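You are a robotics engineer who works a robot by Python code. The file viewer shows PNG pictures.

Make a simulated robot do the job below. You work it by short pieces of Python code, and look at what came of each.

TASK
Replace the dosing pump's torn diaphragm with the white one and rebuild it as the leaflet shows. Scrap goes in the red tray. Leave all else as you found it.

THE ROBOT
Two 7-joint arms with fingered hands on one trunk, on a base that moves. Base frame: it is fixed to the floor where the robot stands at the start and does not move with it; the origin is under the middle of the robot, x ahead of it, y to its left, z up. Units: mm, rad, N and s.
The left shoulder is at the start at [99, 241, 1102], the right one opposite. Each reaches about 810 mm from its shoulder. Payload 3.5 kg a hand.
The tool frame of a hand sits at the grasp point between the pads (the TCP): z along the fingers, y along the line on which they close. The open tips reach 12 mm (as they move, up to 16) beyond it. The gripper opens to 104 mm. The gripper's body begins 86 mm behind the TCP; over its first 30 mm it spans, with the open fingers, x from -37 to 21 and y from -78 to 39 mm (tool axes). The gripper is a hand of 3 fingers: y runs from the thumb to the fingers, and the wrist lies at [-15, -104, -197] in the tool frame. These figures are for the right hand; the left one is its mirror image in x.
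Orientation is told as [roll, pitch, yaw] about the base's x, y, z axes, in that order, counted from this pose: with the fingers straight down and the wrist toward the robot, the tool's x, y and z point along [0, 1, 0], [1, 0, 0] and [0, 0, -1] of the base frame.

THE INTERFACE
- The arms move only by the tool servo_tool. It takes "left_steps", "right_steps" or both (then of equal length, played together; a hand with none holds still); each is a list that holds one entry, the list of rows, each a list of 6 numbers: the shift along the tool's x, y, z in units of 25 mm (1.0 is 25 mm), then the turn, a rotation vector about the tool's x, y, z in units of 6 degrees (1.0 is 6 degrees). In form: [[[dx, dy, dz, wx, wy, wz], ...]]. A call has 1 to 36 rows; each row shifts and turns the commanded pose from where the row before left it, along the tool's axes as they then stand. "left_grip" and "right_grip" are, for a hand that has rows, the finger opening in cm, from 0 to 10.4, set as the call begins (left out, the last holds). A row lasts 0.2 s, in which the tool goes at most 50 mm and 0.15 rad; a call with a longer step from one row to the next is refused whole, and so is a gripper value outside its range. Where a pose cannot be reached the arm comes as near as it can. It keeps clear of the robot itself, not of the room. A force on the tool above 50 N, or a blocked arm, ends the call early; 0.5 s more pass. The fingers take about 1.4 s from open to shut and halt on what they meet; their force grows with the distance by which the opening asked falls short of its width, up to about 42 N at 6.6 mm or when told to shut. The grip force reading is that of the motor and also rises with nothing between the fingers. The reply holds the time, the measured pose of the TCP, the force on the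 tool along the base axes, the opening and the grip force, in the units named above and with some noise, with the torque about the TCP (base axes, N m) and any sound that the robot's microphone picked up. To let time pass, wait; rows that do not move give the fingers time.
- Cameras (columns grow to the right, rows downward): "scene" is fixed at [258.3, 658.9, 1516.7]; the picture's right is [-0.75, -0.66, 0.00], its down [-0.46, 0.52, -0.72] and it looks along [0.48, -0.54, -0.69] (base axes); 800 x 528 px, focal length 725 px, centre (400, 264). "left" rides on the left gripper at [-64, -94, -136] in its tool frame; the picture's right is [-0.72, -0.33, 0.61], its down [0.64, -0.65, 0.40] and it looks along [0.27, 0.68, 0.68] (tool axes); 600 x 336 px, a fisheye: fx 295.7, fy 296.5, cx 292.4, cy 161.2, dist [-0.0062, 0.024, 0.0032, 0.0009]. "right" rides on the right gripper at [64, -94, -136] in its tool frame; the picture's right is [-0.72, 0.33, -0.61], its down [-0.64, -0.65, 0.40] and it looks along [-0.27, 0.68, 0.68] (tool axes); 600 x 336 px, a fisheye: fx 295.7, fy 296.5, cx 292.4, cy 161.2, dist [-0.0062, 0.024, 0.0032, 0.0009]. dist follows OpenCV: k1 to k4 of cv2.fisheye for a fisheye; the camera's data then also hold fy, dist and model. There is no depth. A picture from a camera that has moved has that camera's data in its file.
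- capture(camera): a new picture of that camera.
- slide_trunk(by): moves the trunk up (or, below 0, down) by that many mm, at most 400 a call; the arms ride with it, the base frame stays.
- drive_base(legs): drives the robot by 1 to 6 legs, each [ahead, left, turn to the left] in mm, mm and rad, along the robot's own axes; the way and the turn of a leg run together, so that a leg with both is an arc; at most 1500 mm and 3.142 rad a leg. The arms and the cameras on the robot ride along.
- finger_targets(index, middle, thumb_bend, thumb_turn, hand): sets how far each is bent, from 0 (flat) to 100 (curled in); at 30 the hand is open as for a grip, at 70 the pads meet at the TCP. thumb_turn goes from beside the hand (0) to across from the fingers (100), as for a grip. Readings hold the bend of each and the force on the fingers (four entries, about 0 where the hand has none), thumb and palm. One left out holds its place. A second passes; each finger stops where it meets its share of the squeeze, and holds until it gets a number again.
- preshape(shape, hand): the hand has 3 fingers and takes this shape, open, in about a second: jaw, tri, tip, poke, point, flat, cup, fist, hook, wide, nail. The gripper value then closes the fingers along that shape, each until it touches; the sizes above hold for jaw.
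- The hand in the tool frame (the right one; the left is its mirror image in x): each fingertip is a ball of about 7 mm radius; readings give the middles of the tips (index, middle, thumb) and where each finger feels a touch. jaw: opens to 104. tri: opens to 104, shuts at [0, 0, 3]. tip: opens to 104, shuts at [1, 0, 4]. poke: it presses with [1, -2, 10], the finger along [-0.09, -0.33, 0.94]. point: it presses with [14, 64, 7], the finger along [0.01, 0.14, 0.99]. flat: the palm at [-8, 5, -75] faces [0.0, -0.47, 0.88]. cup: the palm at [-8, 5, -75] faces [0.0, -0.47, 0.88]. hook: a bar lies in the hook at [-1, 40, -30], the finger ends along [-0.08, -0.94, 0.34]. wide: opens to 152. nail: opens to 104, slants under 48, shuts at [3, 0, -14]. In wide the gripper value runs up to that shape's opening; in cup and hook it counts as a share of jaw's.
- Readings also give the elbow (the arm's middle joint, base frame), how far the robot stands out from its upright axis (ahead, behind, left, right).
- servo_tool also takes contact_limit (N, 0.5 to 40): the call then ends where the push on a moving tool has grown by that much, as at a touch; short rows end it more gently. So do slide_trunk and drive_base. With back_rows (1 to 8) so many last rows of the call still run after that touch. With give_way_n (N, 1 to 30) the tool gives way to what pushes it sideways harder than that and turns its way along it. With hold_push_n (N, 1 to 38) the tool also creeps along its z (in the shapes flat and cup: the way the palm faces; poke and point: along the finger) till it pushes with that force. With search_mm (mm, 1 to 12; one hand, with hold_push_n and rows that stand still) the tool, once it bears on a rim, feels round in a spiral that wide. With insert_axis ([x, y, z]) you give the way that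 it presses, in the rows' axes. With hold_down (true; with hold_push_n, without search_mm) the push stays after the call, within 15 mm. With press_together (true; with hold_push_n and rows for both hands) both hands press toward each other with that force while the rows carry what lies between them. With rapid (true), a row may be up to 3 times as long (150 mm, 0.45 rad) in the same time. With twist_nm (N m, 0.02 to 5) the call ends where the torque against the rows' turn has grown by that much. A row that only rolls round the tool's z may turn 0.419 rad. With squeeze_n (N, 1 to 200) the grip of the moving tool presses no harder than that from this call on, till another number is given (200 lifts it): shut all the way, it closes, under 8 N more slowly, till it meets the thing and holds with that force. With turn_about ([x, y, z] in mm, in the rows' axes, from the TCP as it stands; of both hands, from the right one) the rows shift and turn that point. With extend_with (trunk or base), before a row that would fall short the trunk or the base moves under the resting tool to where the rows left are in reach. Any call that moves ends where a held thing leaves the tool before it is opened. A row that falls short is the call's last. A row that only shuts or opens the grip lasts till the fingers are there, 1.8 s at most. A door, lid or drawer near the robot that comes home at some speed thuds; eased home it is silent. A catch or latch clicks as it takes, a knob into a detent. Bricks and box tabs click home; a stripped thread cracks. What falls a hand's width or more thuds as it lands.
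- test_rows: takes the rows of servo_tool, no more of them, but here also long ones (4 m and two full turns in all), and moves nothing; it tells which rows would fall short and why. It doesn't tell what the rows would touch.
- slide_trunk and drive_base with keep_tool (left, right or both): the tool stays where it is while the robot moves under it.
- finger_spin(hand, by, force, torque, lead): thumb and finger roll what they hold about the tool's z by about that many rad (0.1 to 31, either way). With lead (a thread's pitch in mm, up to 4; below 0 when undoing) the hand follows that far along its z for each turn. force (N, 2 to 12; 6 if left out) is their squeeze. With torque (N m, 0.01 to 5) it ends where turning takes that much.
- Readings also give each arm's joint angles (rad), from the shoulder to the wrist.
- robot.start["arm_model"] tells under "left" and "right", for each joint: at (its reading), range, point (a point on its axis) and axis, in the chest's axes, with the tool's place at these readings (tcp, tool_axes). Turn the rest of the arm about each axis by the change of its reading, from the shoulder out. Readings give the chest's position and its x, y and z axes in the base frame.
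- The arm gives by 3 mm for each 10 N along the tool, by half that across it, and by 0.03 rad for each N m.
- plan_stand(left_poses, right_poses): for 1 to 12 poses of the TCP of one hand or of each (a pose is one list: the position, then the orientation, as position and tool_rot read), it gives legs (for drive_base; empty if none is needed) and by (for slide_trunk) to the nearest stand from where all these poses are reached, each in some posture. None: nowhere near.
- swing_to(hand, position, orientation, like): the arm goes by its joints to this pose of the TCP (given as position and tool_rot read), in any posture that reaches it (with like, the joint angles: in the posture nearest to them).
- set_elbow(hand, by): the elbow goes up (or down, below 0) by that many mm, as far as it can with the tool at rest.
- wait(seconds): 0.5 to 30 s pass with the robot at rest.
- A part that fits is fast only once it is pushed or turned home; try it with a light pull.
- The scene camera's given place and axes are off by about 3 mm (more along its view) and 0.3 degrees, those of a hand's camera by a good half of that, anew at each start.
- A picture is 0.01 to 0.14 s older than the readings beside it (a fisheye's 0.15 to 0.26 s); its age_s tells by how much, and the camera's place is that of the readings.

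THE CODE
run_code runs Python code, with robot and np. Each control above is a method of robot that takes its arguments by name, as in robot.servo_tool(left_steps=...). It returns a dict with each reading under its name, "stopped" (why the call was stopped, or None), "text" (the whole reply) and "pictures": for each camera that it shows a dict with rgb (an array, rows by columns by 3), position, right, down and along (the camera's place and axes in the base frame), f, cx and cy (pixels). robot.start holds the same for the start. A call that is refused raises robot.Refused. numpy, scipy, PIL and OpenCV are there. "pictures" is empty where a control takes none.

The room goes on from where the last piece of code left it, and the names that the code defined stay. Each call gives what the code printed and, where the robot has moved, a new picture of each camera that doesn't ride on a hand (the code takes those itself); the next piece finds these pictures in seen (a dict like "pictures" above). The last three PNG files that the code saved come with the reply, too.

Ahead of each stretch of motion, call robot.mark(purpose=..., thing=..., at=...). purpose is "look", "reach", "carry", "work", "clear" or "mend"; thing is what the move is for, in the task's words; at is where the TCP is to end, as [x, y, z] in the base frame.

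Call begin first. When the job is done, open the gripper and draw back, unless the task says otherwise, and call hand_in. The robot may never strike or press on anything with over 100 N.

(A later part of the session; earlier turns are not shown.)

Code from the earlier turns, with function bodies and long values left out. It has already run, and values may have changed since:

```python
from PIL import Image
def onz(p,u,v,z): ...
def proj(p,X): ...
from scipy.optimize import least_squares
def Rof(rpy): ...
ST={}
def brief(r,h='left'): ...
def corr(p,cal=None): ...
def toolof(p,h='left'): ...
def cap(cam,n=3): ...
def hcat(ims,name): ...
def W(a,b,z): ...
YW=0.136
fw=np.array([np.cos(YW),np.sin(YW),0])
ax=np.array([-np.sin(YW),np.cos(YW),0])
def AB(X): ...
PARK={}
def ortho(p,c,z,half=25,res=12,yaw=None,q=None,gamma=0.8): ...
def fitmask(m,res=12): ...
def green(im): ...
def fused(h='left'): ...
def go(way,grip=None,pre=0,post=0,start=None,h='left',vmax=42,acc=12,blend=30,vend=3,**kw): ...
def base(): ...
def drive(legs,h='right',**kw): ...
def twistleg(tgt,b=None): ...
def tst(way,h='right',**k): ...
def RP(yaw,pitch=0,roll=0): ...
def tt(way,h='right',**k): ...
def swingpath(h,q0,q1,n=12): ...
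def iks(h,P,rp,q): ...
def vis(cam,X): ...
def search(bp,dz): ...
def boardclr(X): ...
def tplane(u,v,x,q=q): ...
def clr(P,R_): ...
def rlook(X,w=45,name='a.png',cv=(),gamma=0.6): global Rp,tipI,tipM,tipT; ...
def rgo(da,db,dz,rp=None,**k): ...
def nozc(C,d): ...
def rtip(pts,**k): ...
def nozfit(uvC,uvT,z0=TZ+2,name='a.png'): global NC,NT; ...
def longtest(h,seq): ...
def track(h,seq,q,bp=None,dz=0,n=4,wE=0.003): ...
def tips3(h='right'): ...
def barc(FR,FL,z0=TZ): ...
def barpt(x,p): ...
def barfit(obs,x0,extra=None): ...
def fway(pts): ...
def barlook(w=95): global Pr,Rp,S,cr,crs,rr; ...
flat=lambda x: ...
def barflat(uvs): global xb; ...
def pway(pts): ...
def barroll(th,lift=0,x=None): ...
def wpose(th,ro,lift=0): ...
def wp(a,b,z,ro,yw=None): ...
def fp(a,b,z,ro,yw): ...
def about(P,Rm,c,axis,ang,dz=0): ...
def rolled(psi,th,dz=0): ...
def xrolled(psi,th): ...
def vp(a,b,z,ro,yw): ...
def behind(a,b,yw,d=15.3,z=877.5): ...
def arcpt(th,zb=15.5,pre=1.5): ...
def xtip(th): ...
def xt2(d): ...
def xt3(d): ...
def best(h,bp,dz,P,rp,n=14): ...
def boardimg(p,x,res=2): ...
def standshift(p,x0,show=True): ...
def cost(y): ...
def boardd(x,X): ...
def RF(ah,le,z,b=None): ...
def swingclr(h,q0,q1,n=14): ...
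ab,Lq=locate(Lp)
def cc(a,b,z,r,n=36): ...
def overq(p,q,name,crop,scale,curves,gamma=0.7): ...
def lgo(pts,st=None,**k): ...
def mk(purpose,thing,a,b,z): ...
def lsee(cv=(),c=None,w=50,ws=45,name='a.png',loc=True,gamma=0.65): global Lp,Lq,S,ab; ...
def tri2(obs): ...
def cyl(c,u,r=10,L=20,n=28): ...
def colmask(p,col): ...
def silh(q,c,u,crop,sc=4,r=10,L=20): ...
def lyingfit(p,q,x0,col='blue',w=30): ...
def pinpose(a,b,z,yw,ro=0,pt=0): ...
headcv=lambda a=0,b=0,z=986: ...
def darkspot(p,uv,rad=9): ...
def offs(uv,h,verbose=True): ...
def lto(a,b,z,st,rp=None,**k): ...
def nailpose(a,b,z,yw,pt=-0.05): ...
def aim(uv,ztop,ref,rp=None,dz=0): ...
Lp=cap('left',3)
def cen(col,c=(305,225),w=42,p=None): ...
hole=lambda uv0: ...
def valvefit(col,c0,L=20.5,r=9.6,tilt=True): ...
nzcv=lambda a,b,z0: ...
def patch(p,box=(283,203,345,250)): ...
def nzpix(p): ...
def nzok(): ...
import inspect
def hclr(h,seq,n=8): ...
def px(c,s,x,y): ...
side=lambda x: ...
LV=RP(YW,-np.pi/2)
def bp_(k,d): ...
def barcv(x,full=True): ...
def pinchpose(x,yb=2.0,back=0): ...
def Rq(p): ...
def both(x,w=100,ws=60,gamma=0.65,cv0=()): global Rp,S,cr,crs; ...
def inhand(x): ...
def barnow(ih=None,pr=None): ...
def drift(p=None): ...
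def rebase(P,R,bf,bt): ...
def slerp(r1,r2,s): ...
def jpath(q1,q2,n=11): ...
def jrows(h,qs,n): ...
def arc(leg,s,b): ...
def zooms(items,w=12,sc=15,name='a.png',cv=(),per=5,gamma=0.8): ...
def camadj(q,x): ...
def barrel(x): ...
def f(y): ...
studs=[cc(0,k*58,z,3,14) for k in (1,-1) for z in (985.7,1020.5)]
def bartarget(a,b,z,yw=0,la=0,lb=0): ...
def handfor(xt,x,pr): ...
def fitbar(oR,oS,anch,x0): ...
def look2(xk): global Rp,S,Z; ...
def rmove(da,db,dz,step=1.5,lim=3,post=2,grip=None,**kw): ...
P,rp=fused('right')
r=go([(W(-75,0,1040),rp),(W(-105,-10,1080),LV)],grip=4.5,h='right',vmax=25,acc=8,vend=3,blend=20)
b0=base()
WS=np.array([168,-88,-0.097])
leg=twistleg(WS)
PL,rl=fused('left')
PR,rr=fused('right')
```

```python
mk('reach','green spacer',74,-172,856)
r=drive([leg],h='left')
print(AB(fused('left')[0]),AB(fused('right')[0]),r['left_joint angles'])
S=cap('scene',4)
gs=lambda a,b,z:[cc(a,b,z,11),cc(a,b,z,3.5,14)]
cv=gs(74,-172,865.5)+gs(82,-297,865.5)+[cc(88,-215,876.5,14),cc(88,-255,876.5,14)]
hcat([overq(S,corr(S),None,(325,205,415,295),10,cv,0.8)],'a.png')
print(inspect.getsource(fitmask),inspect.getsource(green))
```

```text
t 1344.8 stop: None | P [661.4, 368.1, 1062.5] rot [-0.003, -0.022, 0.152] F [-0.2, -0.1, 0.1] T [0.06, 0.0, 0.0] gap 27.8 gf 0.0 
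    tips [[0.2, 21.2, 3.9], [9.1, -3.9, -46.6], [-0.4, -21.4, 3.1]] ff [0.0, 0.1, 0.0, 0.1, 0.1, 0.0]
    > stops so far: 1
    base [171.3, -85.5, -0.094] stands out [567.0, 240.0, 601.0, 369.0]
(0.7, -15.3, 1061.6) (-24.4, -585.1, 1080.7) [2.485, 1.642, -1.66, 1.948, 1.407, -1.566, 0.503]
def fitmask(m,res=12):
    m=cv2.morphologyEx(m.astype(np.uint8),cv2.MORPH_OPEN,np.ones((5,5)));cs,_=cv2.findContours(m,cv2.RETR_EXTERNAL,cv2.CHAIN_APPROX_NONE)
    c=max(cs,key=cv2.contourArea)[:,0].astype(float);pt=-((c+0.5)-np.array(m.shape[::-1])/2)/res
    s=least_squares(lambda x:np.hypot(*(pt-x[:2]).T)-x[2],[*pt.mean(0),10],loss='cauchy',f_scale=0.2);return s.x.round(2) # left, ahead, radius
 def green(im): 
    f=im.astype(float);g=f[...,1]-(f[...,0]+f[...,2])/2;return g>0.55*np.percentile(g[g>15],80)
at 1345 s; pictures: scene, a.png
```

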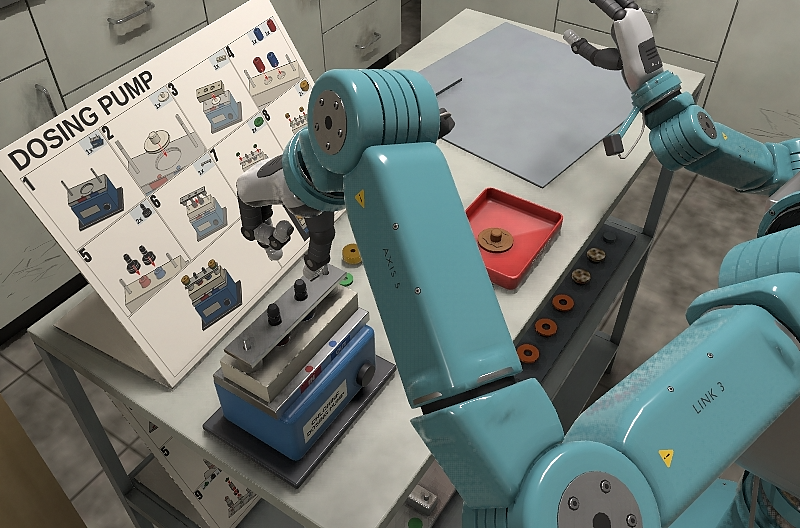

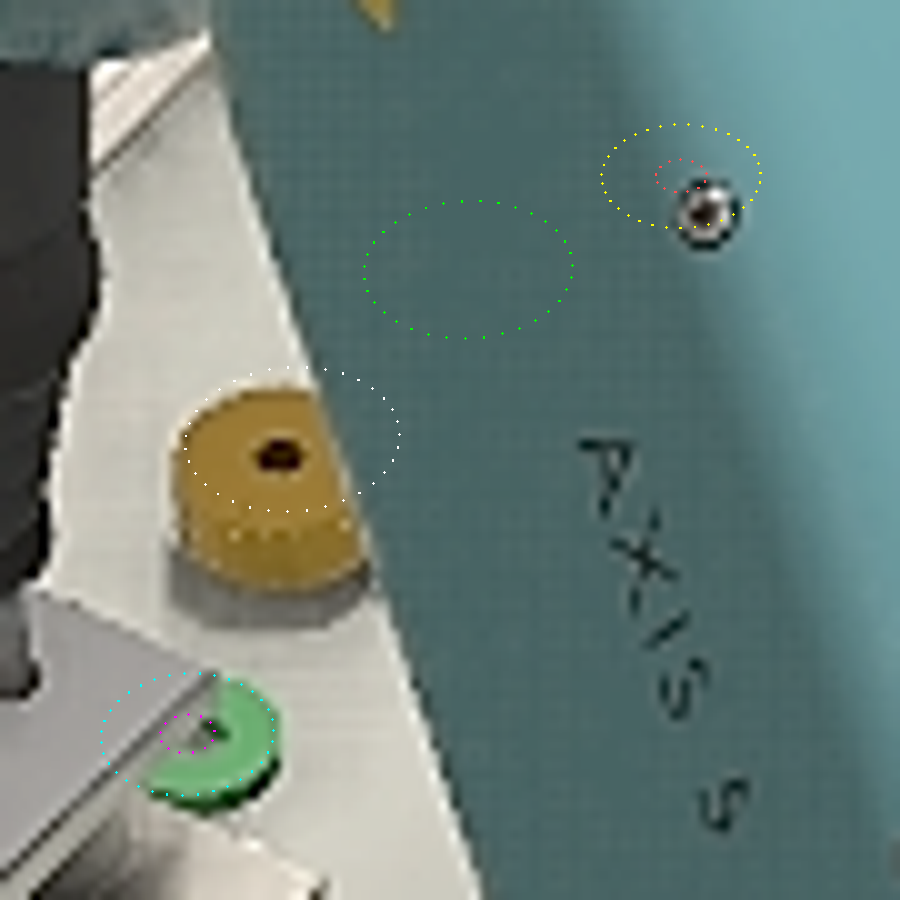

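```python
r=brief(robot.preshape(shape='nail',hand='left'))
rp=RP(YW,-0.05)
way=[(W(8,-135,1058),rp),(W(45,-170,985),rp),nailpose(73,-171.5,925,0),nailpose(73,-171.5,893,0)]
print(hclr('left',way+[nailpose(73,-171.5,868,0)]))
r=go(way,grip=3.2,vmax=36,acc=9,post=2)
def gfit(p,q,z,c):
    "centre of the green ring's top at height z, near c=(a,b)"
    im=ortho(p,W(c[0],c[1],z),z,half=22,q=q);x=fitmask(green(im));return np.array([c[0]+x[1],c[1]+x[0],x[2]]),im
lsee(gs(73,-171.5,865.5),c=(73,-171.5,875),w=60,ws=30,loc=False)
print(gfit(Lp,Lq,863,(73,-171.5))[0])
```

```text
t 1345.7 stop: None | P [661.4, 368.0, 1062.4] rot [-0.003, -0.022, 0.152] F [1.1, 0.5, 0.1] T [0.0, 0.01, -0.01] gap 91.5 gf 0.0 
    tips [[0.4, 58.0, 2.0], [9.1, -3.9, -46.6], [-1.3, -58.1, 2.4]] ff [0.0, 0.0, 0.1, 0.0, 0.0, 0.0]
    > stops so far: 1
[106, 44, 28, 21]
t 1349.1 stop: None | P [754.0, 227.1, 878.7] rot [0.001, -0.046, 0.145] F [-0.2, 0.1, -0.2] T [-0.03, 0.02, 0.0] gap 33.1 gf 0.1 
    tips [[-2.4, 23.1, -13.9], [9.1, -3.9, -46.6], [-1.8, -23.8, -15.2]] ff [0.0, 0.0, 0.0, 0.0, 0.0, 0.0]
    > left_mean force: [-0.12, 0.65, -0.31]
    > right_mean force: [-0.17, -0.03, 0.13]
    > left joints allow a turn about the tool's z of: [3.491, -2.269]
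    > stops so far: 1
    rows 13 camP [755.4 226.  879.1] [0.0005, -0.0477, 0.1463] q [1.998, 1.265, -1.915, 2.023, 0.911, -1.082, 1.203] elbow [436.5, 409.7, 1116.6]
cam TCP [  74.7 -168.2  879.1] fused (73.8, -168.3, 878.6)
    tips [(97.1, -170.6, 894.1), (68.6, -159.1, 925.5), (50.2, -170.1, 893.1)]
    crop (249, 164, 369, 284) 6.333333333333333 (313, 243, 373, 303) 12.666666666666666
[  74.28 -173.63   11.1 ]
at 1349 s; pictures: scene, a.png
```

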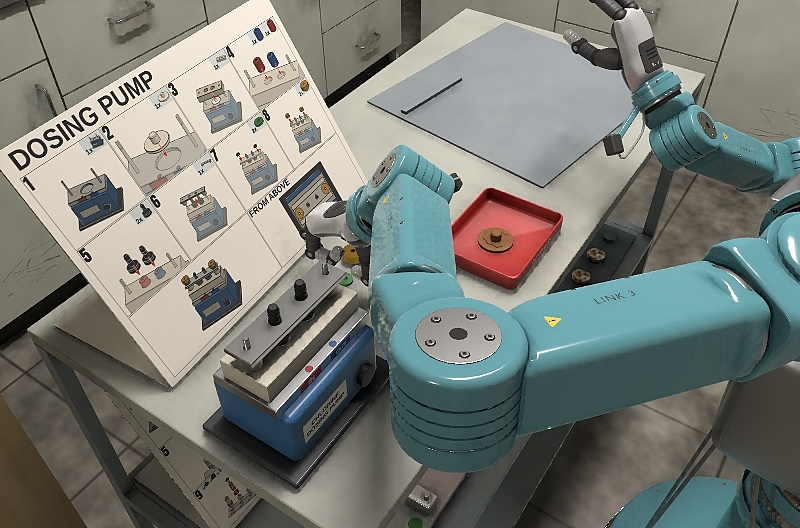

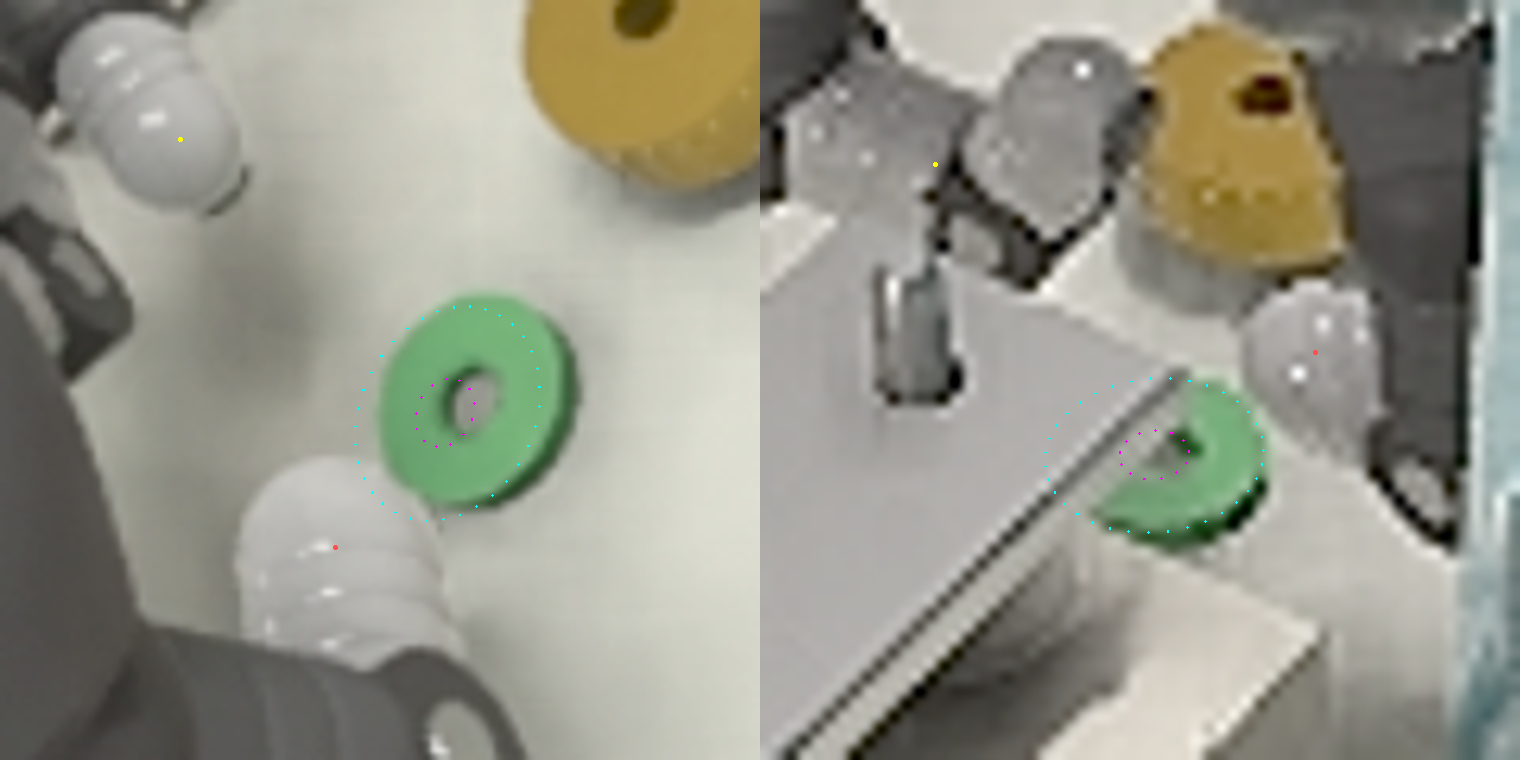

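```python
X=onz(Lq,322.9,227.0,865);print(AB(X))
c=(np.array(AB(X)[:2])+[74.28,-173.63])/2
tg=nailpose(c[0],c[1],872.5,0);st=(toolof(Lp)[0],fused()[1])
r=go([(tg[0]+[0,0,8],tg[1]),tg],start=st,vmax=8,acc=4,vend=2,blend=5,post=2)
lsee(gs(*c,865),c=(*c,868),w=50,ws=30,loc=False)
print(gfit(Lp,Lq,863,c)[0])
```

```text
(72.4, -174.3, 865.0)
t 1350.6 stop: None | P [757.3, 224.0, 859.3] rot [0.001, -0.046, 0.145] F [-1.1, -0.4, -0.7] T [0.0, 0.01, 0.03] gap 33.1 gf 0.0 
    tips [[-2.4, 23.1, -13.9], [9.1, -3.9, -46.6], [-1.8, -23.8, -15.2]] ff [0.0, 0.0, 0.0, 0.0, 0.1, 0.0]
    > left_mean force: [0.48, 0.75, -0.5]
    > right_mean force: [-0.29, 0.16, -0.19]
    > left joints allow a turn about the tool's z of: [3.491, -2.269]
    > stops so far: 1
    rows 5 camP [756.1 221.9 857.4] [0.0007, -0.0481, 0.1436] q [1.944, 1.244, -1.925, 2.011, 0.853, -1.051, 1.251] elbow [439.7, 408.2, 1109.7]
cam TCP [  74.9 -172.4  857.4] fused (75.3, -172.1, 858.1)
    tips [(97.3, -174.8, 872.4), (68.8, -163.3, 903.8), (50.4, -174.2, 871.4)]
    crop (242, 168, 342, 268) 7.6 (314, 245, 374, 305) 12.666666666666666
[  72.79 -174.94   11.1 ]
at 1351 s; pictures: scene, a.png
```

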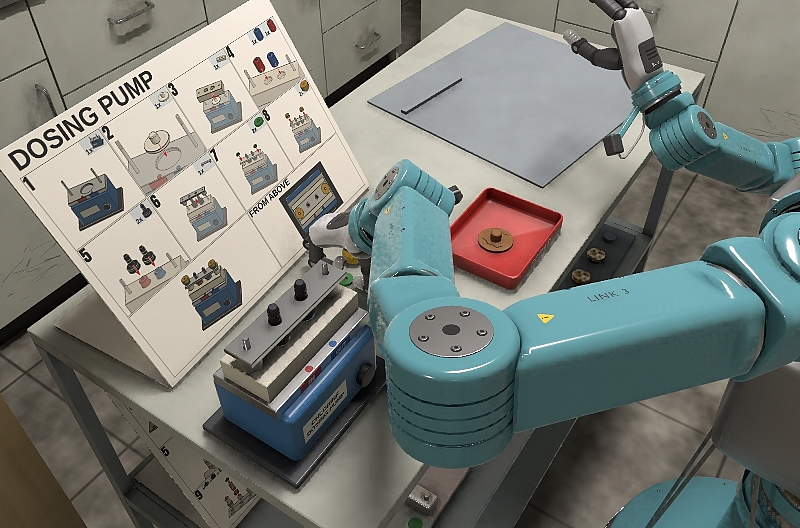

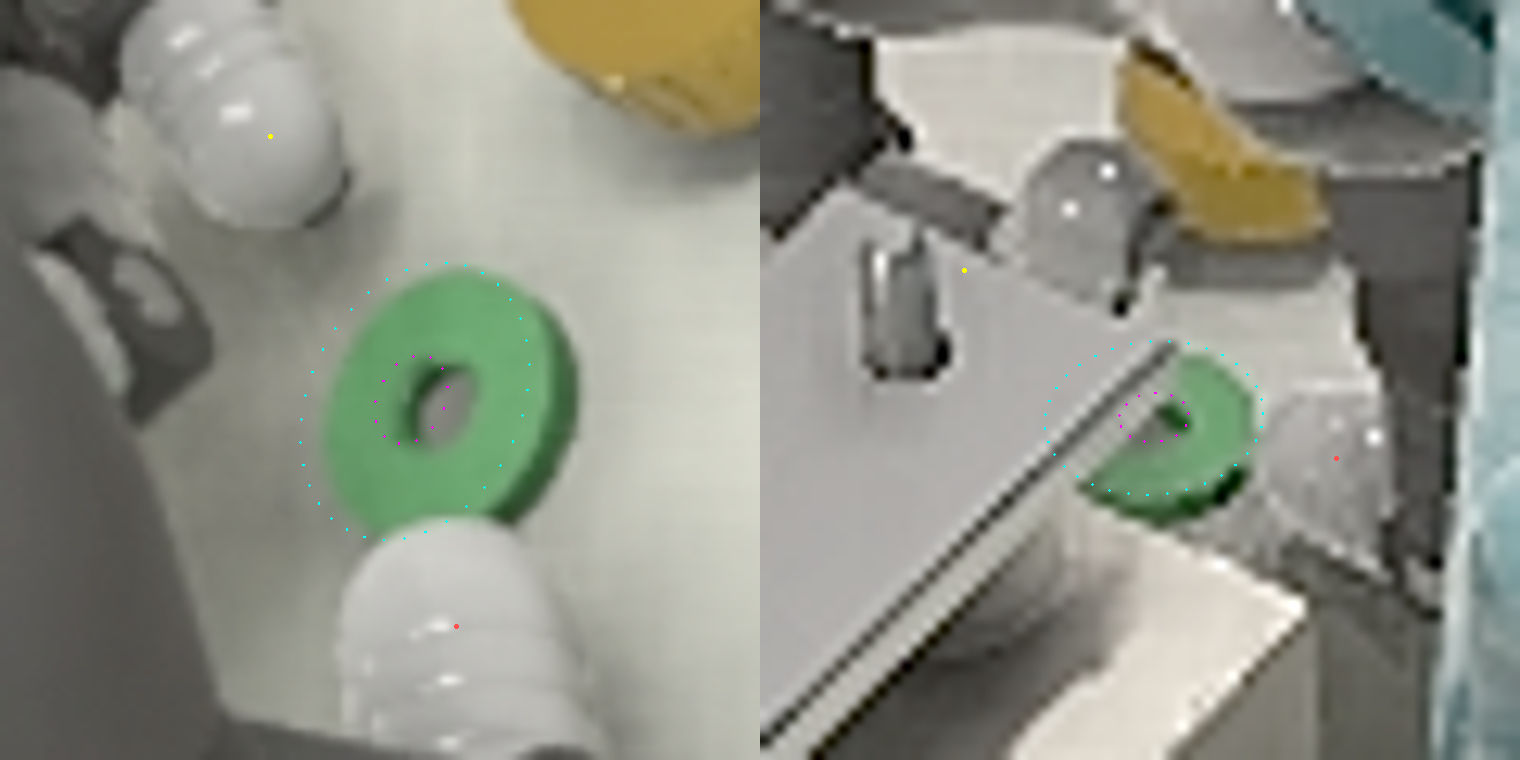

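```python
r=brief(robot.servo_tool(left_steps=[[[0]*6]*5],hold_push_n=3));print(AB(fused()[0]))
assert AB(fused()[0])[2]<857
r=brief(robot.servo_tool(left_steps=[[[0]*6]],left_grip=0,squeeze_n=10,hold_push_n=3))
lsee(c=(*c,868),w=50,ws=30,loc=False)
```

```text
t 1352.0 stop: None | P [756.9, 222.5, 853.7] rot [0.001, -0.046, 0.145] F [-1.0, -0.8, 2.0] T [0.0, 0.03, -0.01] gap 33.1 gf 0.1 
    tips [[-2.4, 23.1, -13.9], [9.1, -3.9, -46.6], [-1.3, -24.3, -15.2]] ff [0.0, 0.0, 0.0, 0.0, 2.3, 0.0]
    > left_mean force: [-0.04, 0.08, 0.57]
    > left_touch: [-, -, [2.1, -25.8, -7.7]]
    > right_mean force: [-0.1, 0.29, 0.15]
    > left joints allow a turn about the tool's z of: [3.491, -2.269]
    > stops so far: 1
(74.9, -172.6, 852.8)
t 1353.4 stop: None | P [757.0, 222.5, 853.5] rot [0.001, -0.046, 0.145] F [-0.4, 1.2, 2.5] T [-0.02, 0.02, 0.0] gap 15.8 gf 6.7 
    tips [[-3.2, 14.5, -12.8], [8.6, -3.4, -50.1], [-2.0, -18.7, -15.2]] ff [5.9, 0.0, 0.0, 0.0, 6.9, 0.0]
    > left_touch: [[-0.9, 7.7, -7.1], -, [-0.9, -13.0, -9.3]]
    > left joints allow a turn about the tool's z of: [3.491, -2.269]
    > stops so far: 1
cam TCP [  74.9 -171.9  852.2] fused (75.0, -172.6, 852.6)
    tips [(88.8, -175.1, 865.7), (69.1, -163.3, 902.1), (55.5, -173.9, 866.5)]
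    crop (236, 165, 336, 265) 7.6 (314, 245, 374, 305) 12.666666666666666
at 1353 s; pictures: scene, a.png
```

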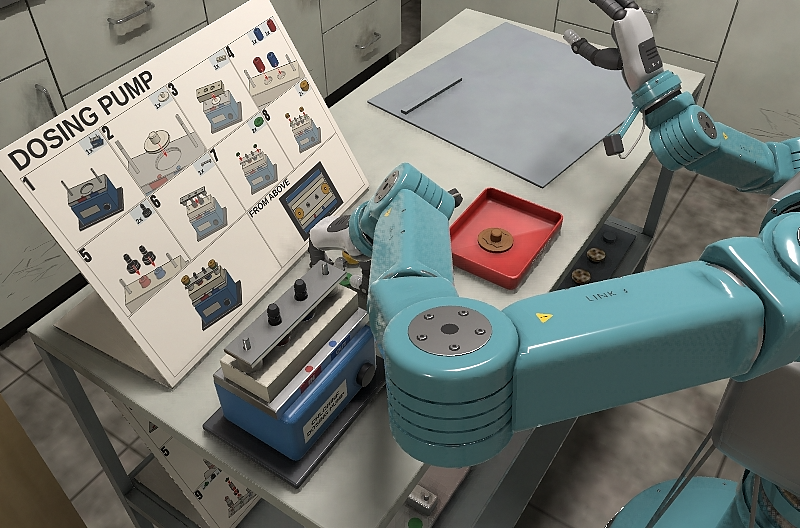

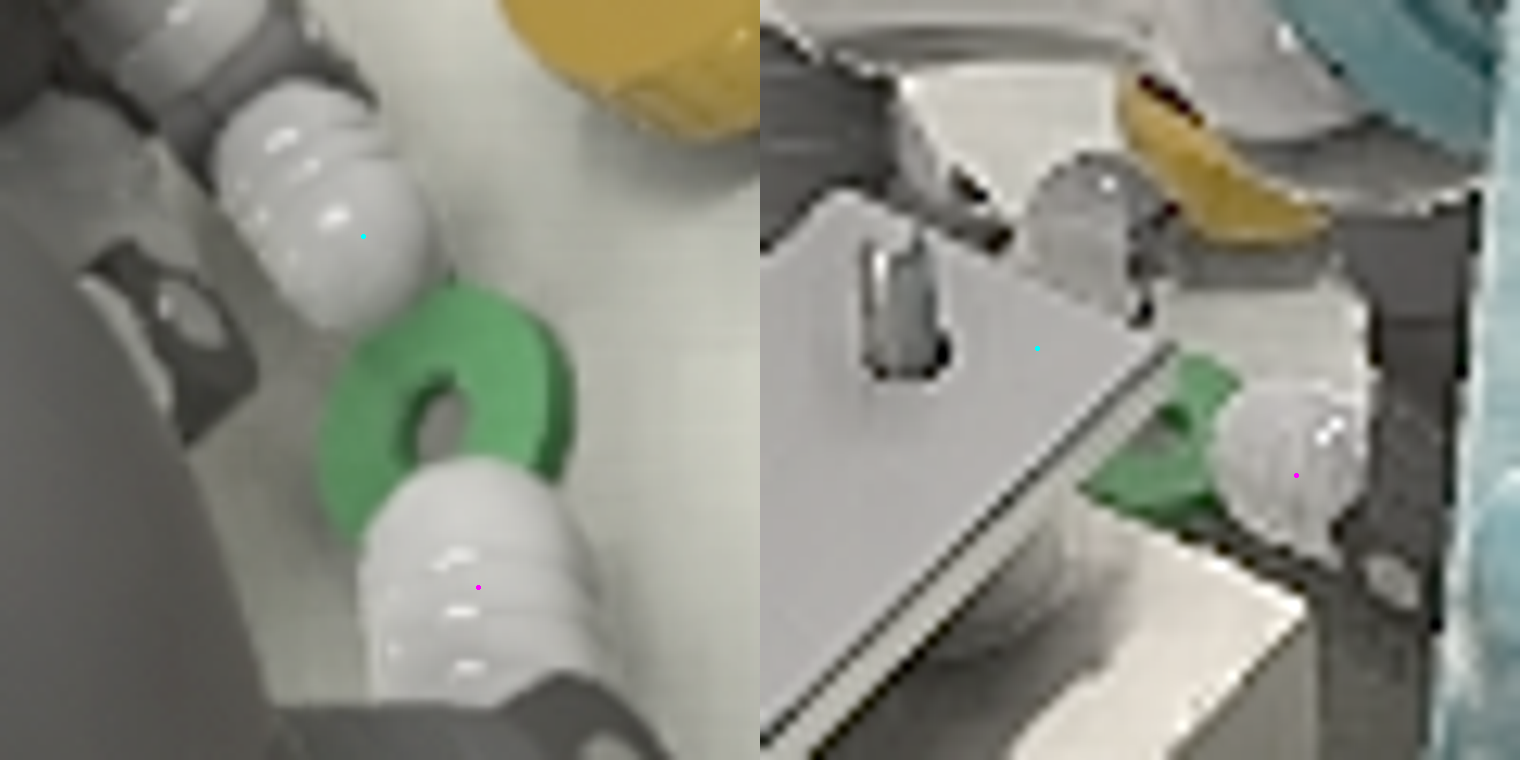

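```python
mk('carry','green spacer',2,60,1002)
def gpix(p):
    f=p['rgb'][190:245,265:325].astype(float);g=f[...,1]-(f[...,0]+f[...,2])/2;m=np.clip((g/np.percentile(g[g>12],80)-0.3)/0.4,0,1);yy,xx=np.mgrid[190:245,265:325]
    return np.array([(m*xx).sum()/m.sum(),(m*yy).sum()/m.sum(),m.sum()]).round(1)
def gok(lim=2.5):
    g=gpix(cap('left',2));print('   gf',ST['left_finger_force'],'green',g,'ref',g0);return np.abs(g-g0)[:2].max()<lim and ST['left_finger_force']>4
g0=gpix(Lp);Lp0=Lp
r=lto(75,-172.6,869,(75,-172.6,852.6),vmax=6,acc=3,vend=3,post=2)
gok();lsee(w=50,ws=30,loc=False)
```

```text
t 1354.7 stop: None | P [755.9, 223.4, 868.6] rot [0.001, -0.046, 0.145] F [0.7, 1.0, 1.0] T [-0.01, -0.02, -0.01] gap 13.4 gf 10.4 
    tips [[-3.2, 14.5, -12.8], [9.3, -2.3, -59.2], [-2.9, -17.3, -14.2]] ff [9.4, 0.0, 0.1, 0.0, 9.4, 0.0]
    > left_mean force: [-0.19, 0.19, 0.3]
    > left_touch: [[1.6, 8.7, -7.1], -, [1.2, -11.1, -7.3]]
    > right_mean force: [-0.09, 0.12, -0.02]
    > left joints allow a turn about the tool's z of: [3.491, -2.269]
    > stops so far: 1
    rows 4 camP [754.9 222.7 867.3] [0.0011, -0.0457, 0.1447] q [1.958, 1.251, -1.904, 2.016, 0.88, -1.07, 1.229] elbow [441.7, 409.4, 1112.9]
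   gf 10.4 green [295.1 215.5 596.1] ref [293.6 216.7 600. ]
cam TCP [  73.8 -171.4  867.3] fused (74.0, -171.8, 867.7)
    tips [(87.7, -174.6, 880.7), (68.8, -162.2, 926.3), (55.9, -174.3, 880.7)]
    crop (250, 173, 350, 273) 7.6 (312, 247, 372, 307) 12.666666666666666
at 1355 s; pictures: scene, a.png
```

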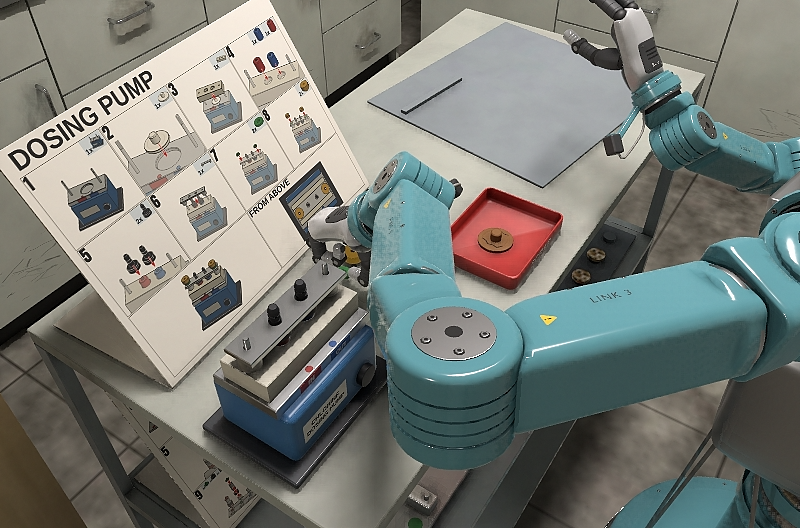

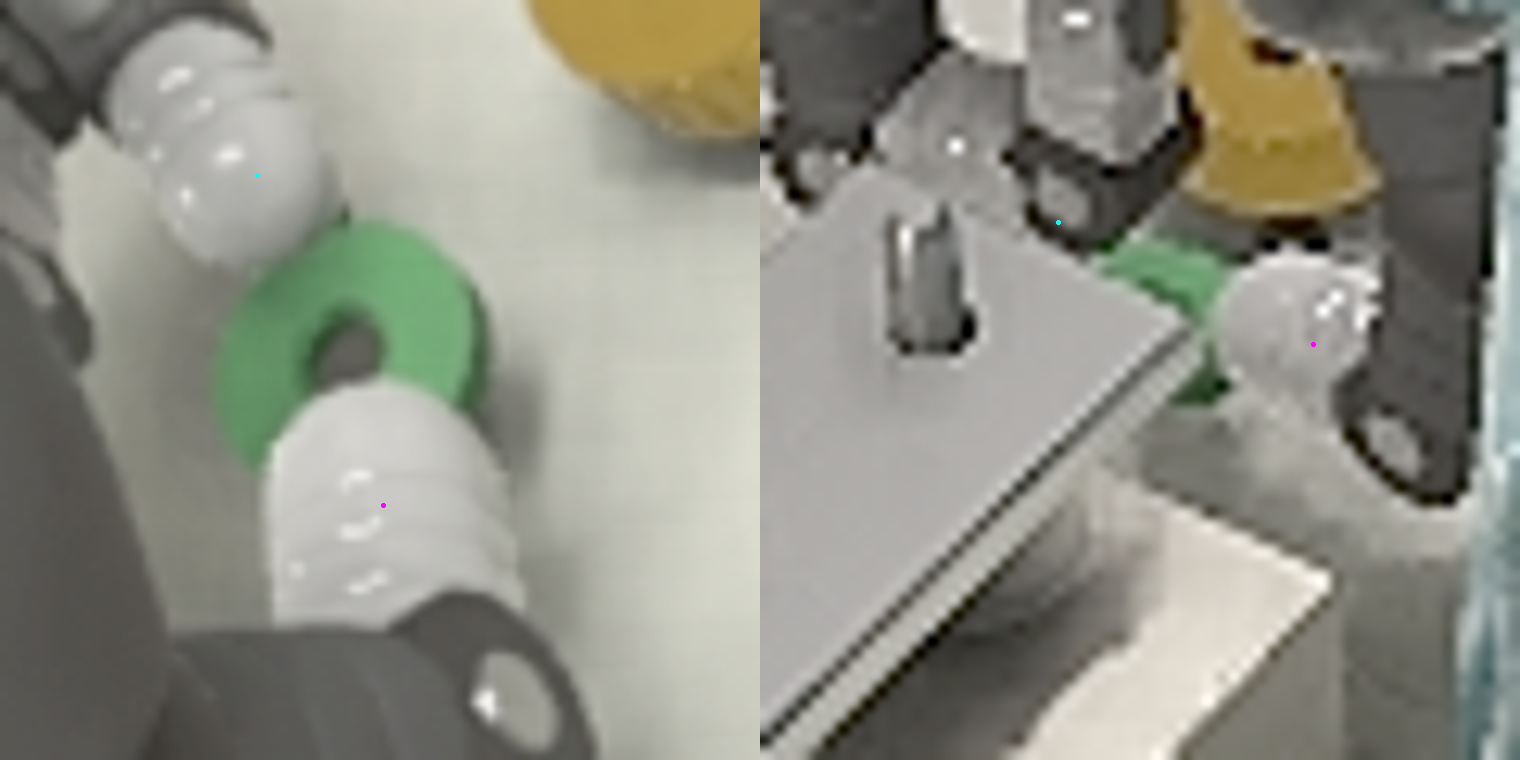

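```python
def rays(q,uv):
    x=(uv[:,0]-q['cx'])/q['f'];y=(uv[:,1]-q['cy'])/q.get('fy',q['f']);td=np.hypot(x,y)
    if q.get('model')=='fisheye':
        k=q['dist'];th=td.copy()
        for _ in range(8): th=td/(1+k[0]*th**2+k[1]*th**4+k[2]*th**6+k[3]*th**8)
        s=np.tan(th)/np.maximum(td,1e-9);x=x*s;y=y*s
    d=x[:,None]*q['right']+y[:,None]*q['down']+q['along'];return d/np.linalg.norm(d,axis=1)[:,None]
def ringimg(o,d,c,n,R,r,h,px):
    "soft coverage of the ring's top face and of its whole body; c: centre of the top face, n: its normal"
    dn=d@n;Pt=o+d*(((c-o)@n)/dn)[:,None]-c;Pb=o+d*(((c-h*n-o)@n)/dn)[:,None]-(c-h*n)
    sg=lambda v:1/(1+np.exp(-np.clip(v/(0.45*px),-30,30)))
    rt=np.linalg.norm(Pt,axis=1);rb=np.linalg.norm(Pb,axis=1);e=Pb-Pt;t=np.clip(-(Pt*e).sum(1)/(e*e).sum(1),0,1);rm=np.linalg.norm(Pt+e*t[:,None],axis=1)
    return sg(R-rt)*sg(rt-r),sg(R-rm)*sg(np.maximum(rt,rb)-r)
def ringfit(p,q,x0,occ=(),fix=None,show='b.png',R=11,r=3.4,h=4.3,zs=0.3,box=None):
    "x: a,b,z of the top face's centre, lean toward a, lean toward b"
    u,v=proj(q,W(*x0[:3]))[0];w=27;yy,xx=np.mgrid[int(v)-w:int(v)+w,int(u)-w:int(u)+w];a=p['rgb'][yy,xx].astype(float).reshape(-1,3);uv=np.stack([xx.ravel(),yy.ravel()],1).astype(float)
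    ok=np.ones(len(uv),bool)
    for cu,cv_,rr in occ: ok&=np.hypot(uv[:,0]-cu,uv[:,1]-cv_)>rr
    g=a[:,1]-(a[:,0]+a[:,2])/2;d=rays(q,uv);o=q['position'];pxs=np.linalg.norm(W(*x0[:3])-o)/q['f']
    def mod(x):
        n=np.array([0,0,1.])+x[3]*fw+x[4]*ax;n/=np.linalg.norm(n);dims=x[5:8] if len(x)>5 else (R,r,h);T,B=ringimg(o,d,W(*x[:3]),n,*dims,pxs);A=np.stack([T,B-T,1-B],1)
        co=np.linalg.lstsq(A[ok],g[ok],rcond=None)[0];return A@co
    s=least_squares(lambda x:np.r_[(mod(x)-g)[ok]/12,(x[2]-x0[2])/zs],x0,loss='soft_l1',x_scale=[1,1,1,.1,.1]+[1]*(len(x0)-5));x=s.x
    if show:
        m=mod(x);f=lambda I:Image.fromarray(np.clip(I.reshape(2*w,2*w)*3+40,0,255).astype(np.uint8)).convert('RGB').resize((432,432),Image.NEAREST);hcat([f(g*ok),f(m),f((g-m)*ok+30)],show)
    print('ring',x.round(2),'cost',round(s.cost,1));return x
OCC=[(300.5,239.5,17),(302,252,19),(283,196,13)]
Pc,_=toolof(Lp0);x_t=ringfit(Lp0,corr(Lp0),np.array([73,-174.5,Pc[2]+12.6,0,0,11,3.4,4.3]),OCC,show='c.png');print('tcp',AB(Pc))
Pc,_=toolof(Lp);x_h=ringfit(Lp,corr(Lp),np.array([73,-174.5,Pc[2]+11.6,0,0]),OCC,R=x_t[5],r=x_t[6],h=x_t[7],zs=0.8);print('tcp',AB(Pc))
```

```text
ring [  70.96 -174.37  864.81    0.     -0.03   10.67    3.6     3.03] cost 109.6
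tcp (74.9, -171.9, 852.2)
ring [  69.75 -174.95  879.32   -0.04   -0.18] cost 125.2
tcp (73.8, -171.4, 867.3)
at 1355 s; pictures: c.png, b.png
```

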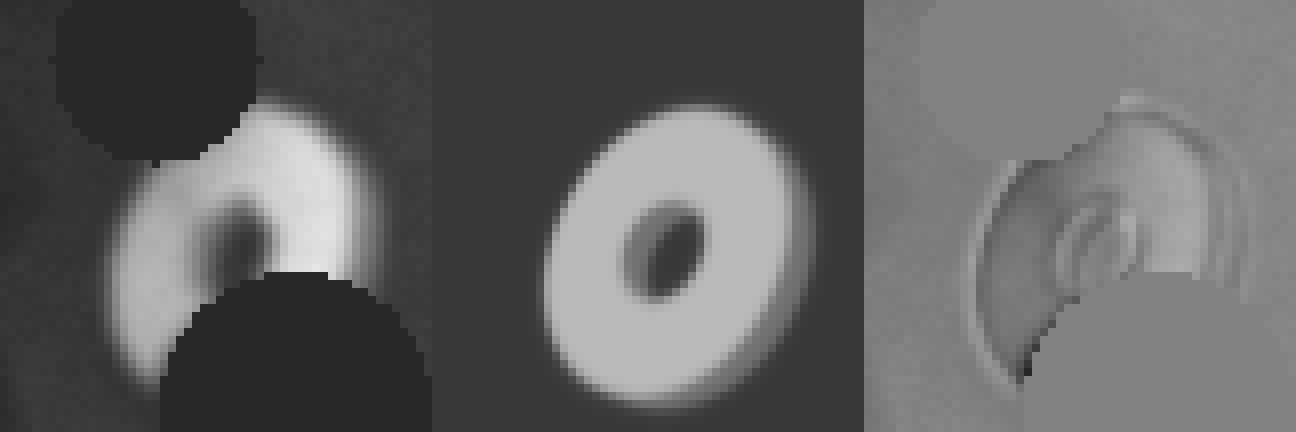

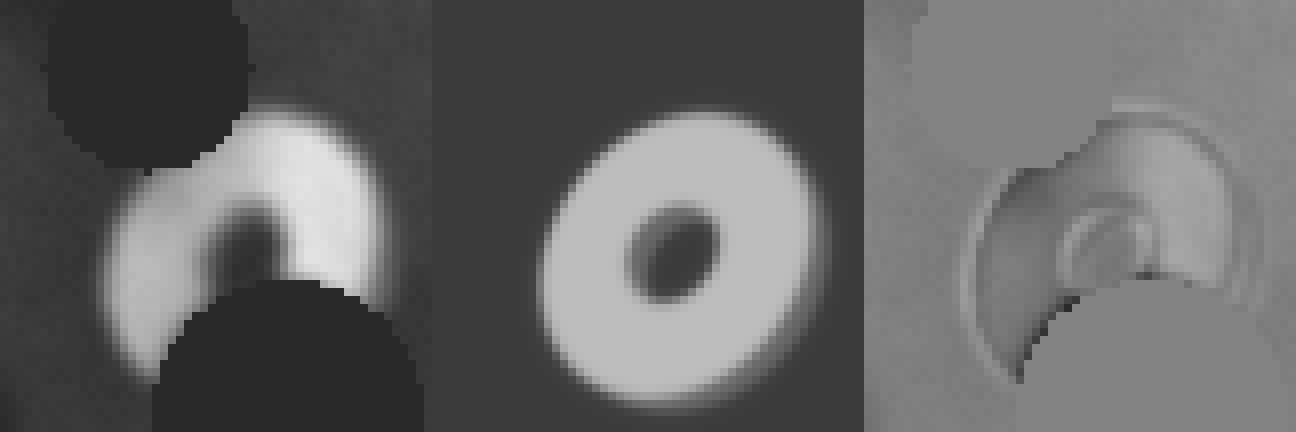

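```python
g0=gpix(Lp)
r=go([(W(66,-170,900),RP(YW,-0.046)),(W(32,-165,1000),RP(YW,-0.046,-0.04)),(W(12,-120,1042),RP(YW,-0.046,-0.07))],vmax=15,acc=4,vend=6,post=0)
assert gok(3)
rpS=RP(YW,-0.03,-0.11);RG=np.array([-2.6,-1.9,-10.0])
def ringpose(a,b,z,rp,off): return (W(a,b,z)-Rof(rp)@off,rp)
r=go([ringpose(0,50,1052,rpS,RG),ringpose(0,58,1045,rpS,RG),ringpose(0,58,1033,rpS,RG)],vmax=15,acc=4,vend=2,blend=10,post=2)
gok(3);lsee([cc(0,58,1021.5,2.5,14),cc(0,58,1033,11),cc(0,58,1033,3.5,14)],c=(0,58,1025),w=50,ws=30)
```

```text
t 1358.4 stop: None | P [685.7, 265.5, 1042.5] rot [-0.07, -0.051, 0.144] F [-0.3, -0.3, 0.7] T [0.03, -0.01, -0.01] gap 13.4 gf 10.2 
    tips [[-3.2, 14.5, -12.8], [9.3, -2.3, -59.2], [-2.9, -17.3, -14.2]] ff [9.2, 0.1, 0.0, 0.0, 9.2, 0.1]
    > left_touch: [[2.6, 8.9, -6.6], -, [1.5, -11.3, -6.3]]
    > left joints allow a turn about the tool's z of: [2.967, -2.443]
    > stops so far: 1
    rows 16 camP [ 684.9  264.4 1042.9] [-0.0704, -0.0501, 0.1419] q [2.257, 1.501, -1.567, 2.128, 1.358, -1.443, 0.873] elbow [366.7, 435.0, 1122.9]
   gf 10.2 green [295.2 216.1 626.4] ref [295.2 215.5 597.5]
t 1362.3 stop: None | P [651.8, 442.1, 1022.9] rot [-0.107, -0.034, 0.139] F [0.1, -0.9, 0.0] T [0.01, 0.0, -0.03] gap 13.3 gf 9.9 
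    tips [[-3.2, 14.5, -12.8], [9.3, -2.3, -59.2], [-1.6, -16.9, -15.5]] ff [10.5, 0.0, 0.0, 0.0, 10.5, 0.1]
    > left_mean force: [0.07, 0.35, -0.01]
    > left_touch: [[2.2, 9.0, -7.0], -, [0.5, -11.2, -6.7]]
    > right_mean force: [-0.4, 0.23, -0.17]
    > left joints allow a turn about the tool's z of: [1.571, -1.396]
    > stops so far: 1
    rows 17 camP [ 650.9  440.7 1022.3] [-0.1079, -0.0319, 0.1399] q [2.321, 1.787, -1.602, 1.747, 1.508, -1.381, 0.216] elbow [288.6, 445.9, 1084.1]
   gf 9.9 green [294.8 216.1 632.2] ref [295.2 215.5 597.5]
    red (array([413.89, 260.69]), 86)    blue (array([458.48, 227.94]), 87)
    shift [1.36 0.64 1.  ] res [-0.12 -0.06  0.1   0.04] TCP a,b,z [   3.62   59.76 1023.27] yaw -0.0042
    tips [(17.7, 57.9, 1036.8), (-0.5, 75.4, 1081.0), (-13.8, 59.9, 1038.3)]
    crop (253, 175, 353, 275) 7.6 (214, 305, 274, 365) 12.666666666666666
at 1362 s; pictures: scene, a.png
```

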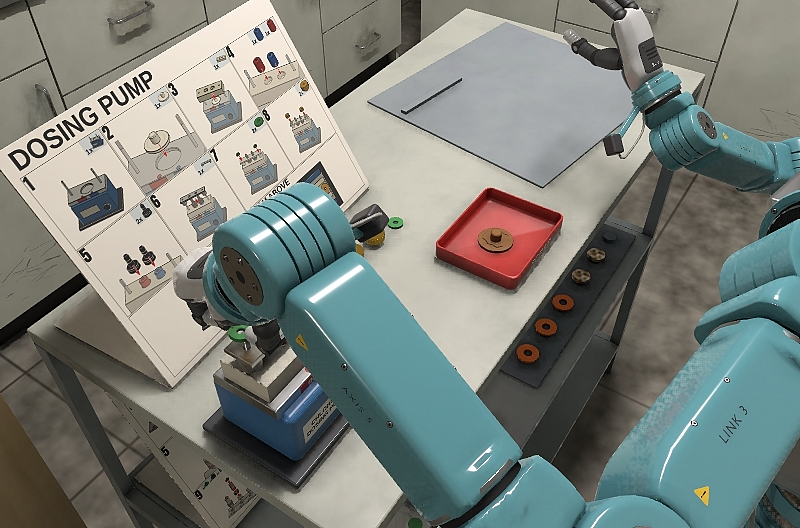

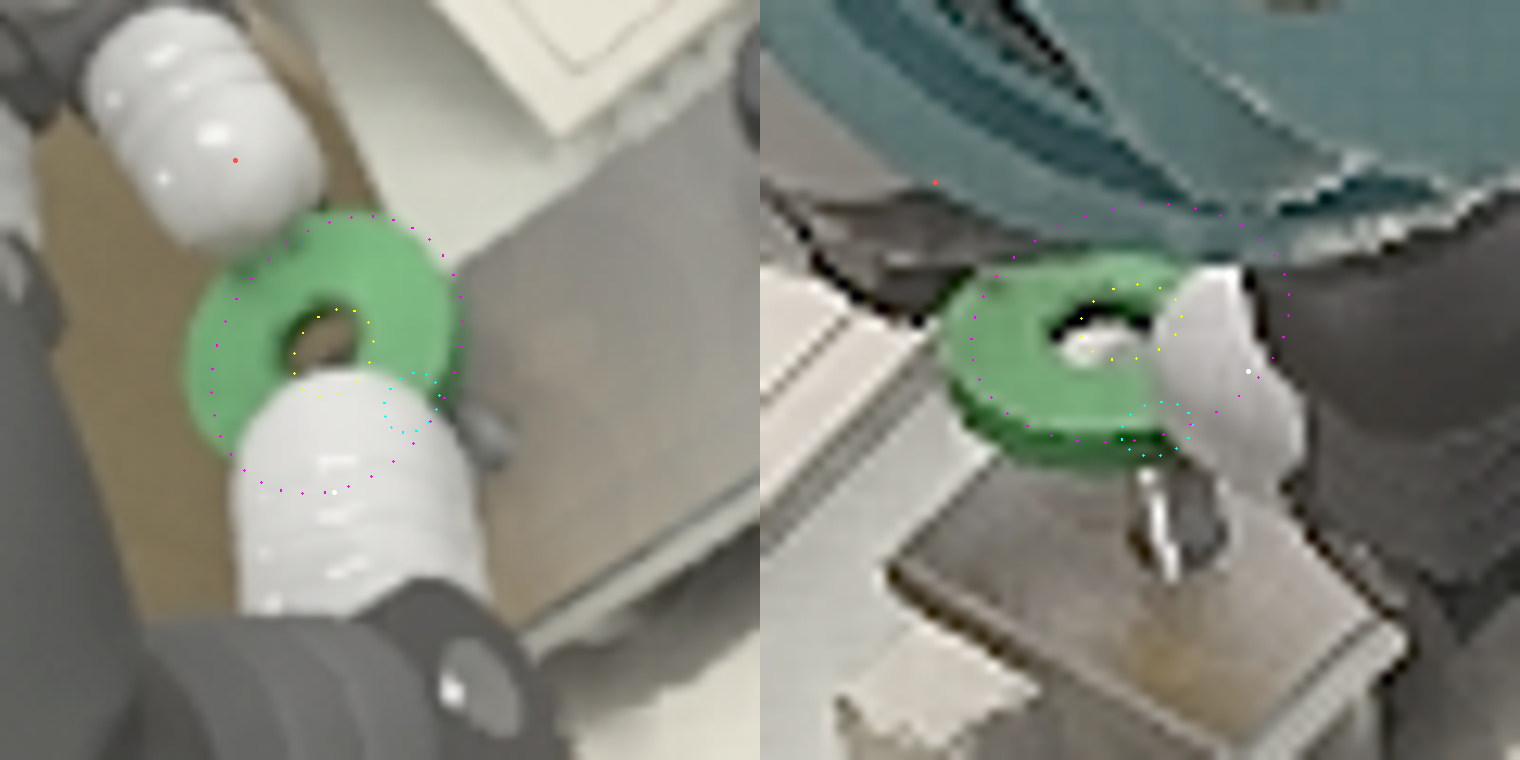

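```python
def ringfit2(views,x0,R=11,r=3.5,h=3.2,show='b.png',zs=3,col='green'):
    data=[]
    for p,q,okf,w in views:
        u,v=proj(q,W(*x0[:3]))[0];yy,xx=np.mgrid[int(v)-w:int(v)+w,int(u)-w:int(u)+w];a=p['rgb'][yy,xx].astype(float).reshape(-1,3);uv=np.stack([xx.ravel(),yy.ravel()],1).astype(float)
        g=(a[:,1]-np.maximum(a[:,0],a[:,2]))/(a.sum(1)+60)*400 if col=='green' else (np.minimum(a[:,0],a[:,1])-a[:,2])/(a.sum(1)+60)*400
        data.append((np.maximum(g,0),okf(uv[:,0],uv[:,1]),rays(q,uv),q['position'],np.linalg.norm(W(*x0[:3])-q['position'])/q['f'],w))
    def mod(x,D):
        g,ok,d,o,pxs,w=D;n=np.array([0,0,1.])+x[3]*fw+x[4]*ax;n/=np.linalg.norm(n);T,B=ringimg(o,d,W(*x[:3]),n,R,r,h,pxs);A=np.stack([T,B-T,1-B],1)
        return A@np.linalg.lstsq(A[ok],g[ok],rcond=None)[0]
    s=least_squares(lambda x:np.concatenate([(mod(x,D)-D[0])[D[1]]/10 for D in data]+[[(x[2]-x0[2])/zs]]),x0,loss='soft_l1',x_scale=[1,1,1,.1,.1]);x=s.x
    if show:
        ims=[]
        for D in data:
            w=D[5];f=lambda I:Image.fromarray(np.clip(I.reshape(2*w,2*w)*3+40,0,255).astype(np.uint8)).convert('RGB').resize((300,300),Image.NEAREST);m=mod(x,D);ims+=[f(D[0]*D[1]),f(m),f((D[0]-m)*D[1]+30)]
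        hcat(ims,show)
    print('ring',x.round(2),'cost',round(s.cost,1));return x
okL=lambda u,v:(np.hypot(u-299.5,v-239,)>17)&(np.hypot(u-301,v-252)>19)&(np.hypot(u-283,v-196)>13)
okS=lambda u,v:(u<244)&(v>325)
xr=ringfit2([(Lp,Lq,okL,27),(S,corr(S),okS,20)],np.array([1,59,1033,0,-0.03]))
Pt=W(*ab);Rt=Rof(toolof(Lp)[1]);print('in tool',(Rt.T@(W(*xr[:3])-Pt)).round(2))
```

```text
ring [   1.71   59.1  1032.9    -0.09   -0.1 ] cost 250.9
in tool [-1.7  -1.59 -9.55]
at 1362 s; pictures: b.png
```

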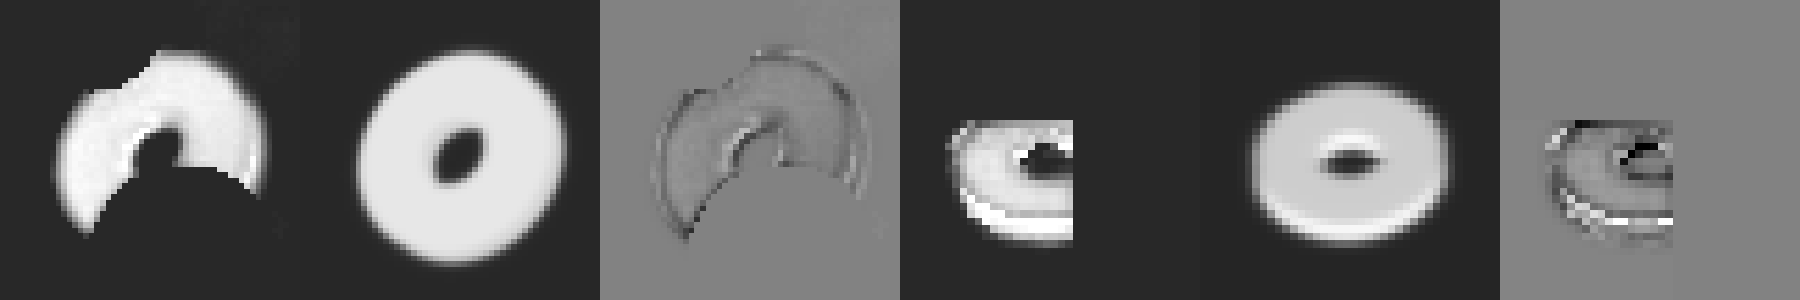

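```python
RG=Rt.T@(W(*xr[:3])-Pt)
r=lto(ab[0]-1.9,ab[1]-1.3,ab[2]-6,ab,vmax=3,acc=2,vend=1,post=2)
lsee([cc(0,58,1021.5,2.5,14),cc(0,58,1027,11),cc(0,58,1027,3.5,14)],c=(0,58,1025),w=50,ws=30)
def ringnow():
    P=W(*ab)+Rof(toolof(Lp)[1])@RG;print('ring by hand pose',AB(P));return np.array(AB(P))
xr=ringfit2([(Lp,Lq,okL,27),(S,corr(S),lambda u,v:(u<248)&(v>329),20)],np.r_[ringnow(),xr[3:]])
```

```text
t 1363.4 stop: None | P [651.4, 440.6, 1018.1] rot [-0.109, -0.034, 0.141] F [0.2, 0.2, 0.8] T [-0.01, -0.02, 0.01] gap 13.3 gf 10.2 
    tips [[-3.2, 14.5, -12.8], [9.3, -2.3, -59.2], [-1.6, -16.9, -15.5]] ff [10.5, 0.0, 0.1, 0.0, 10.5, 0.0]
    > left_mean force: [0.34, -0.17, -0.35]
    > left_touch: [[2.4, 9.1, -7.1], -, [1.5, -10.8, -6.3]]
    > right_mean force: [0.08, 0.06, 0.0]
    > left joints allow a turn about the tool's z of: [1.745, -1.396]
    > stops so far: 1
    rows 3 camP [ 650.8  439.5 1017.1] [-0.1101, -0.0337, 0.1399] q [2.311, 1.799, -1.611, 1.765, 1.506, -1.361, 0.223] elbow [288.6, 444.7, 1079.1]
    red (array([409.02, 259.27]), 91)    blue (array([454.77, 225.74]), 90)
    shift [ 0.57 -0.    0.23] res [-0.09 -0.12  0.09  0.1 ] TCP a,b,z [   2.45   57.98 1017.37] yaw -0.0042
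    tips [(16.5, 56.1, 1030.9), (-1.7, 73.7, 1075.1), (-15.0, 58.2, 1032.4)]
    crop (245, 172, 345, 272) 7.6 (214, 305, 274, 365) 12.666666666666666
ring by hand pose (0.5, 57.3, 1027.0)
ring [   0.64   57.5  1026.74   -0.09   -0.08] cost 249.9
at 1363 s; pictures: scene, a.png, b.png
```

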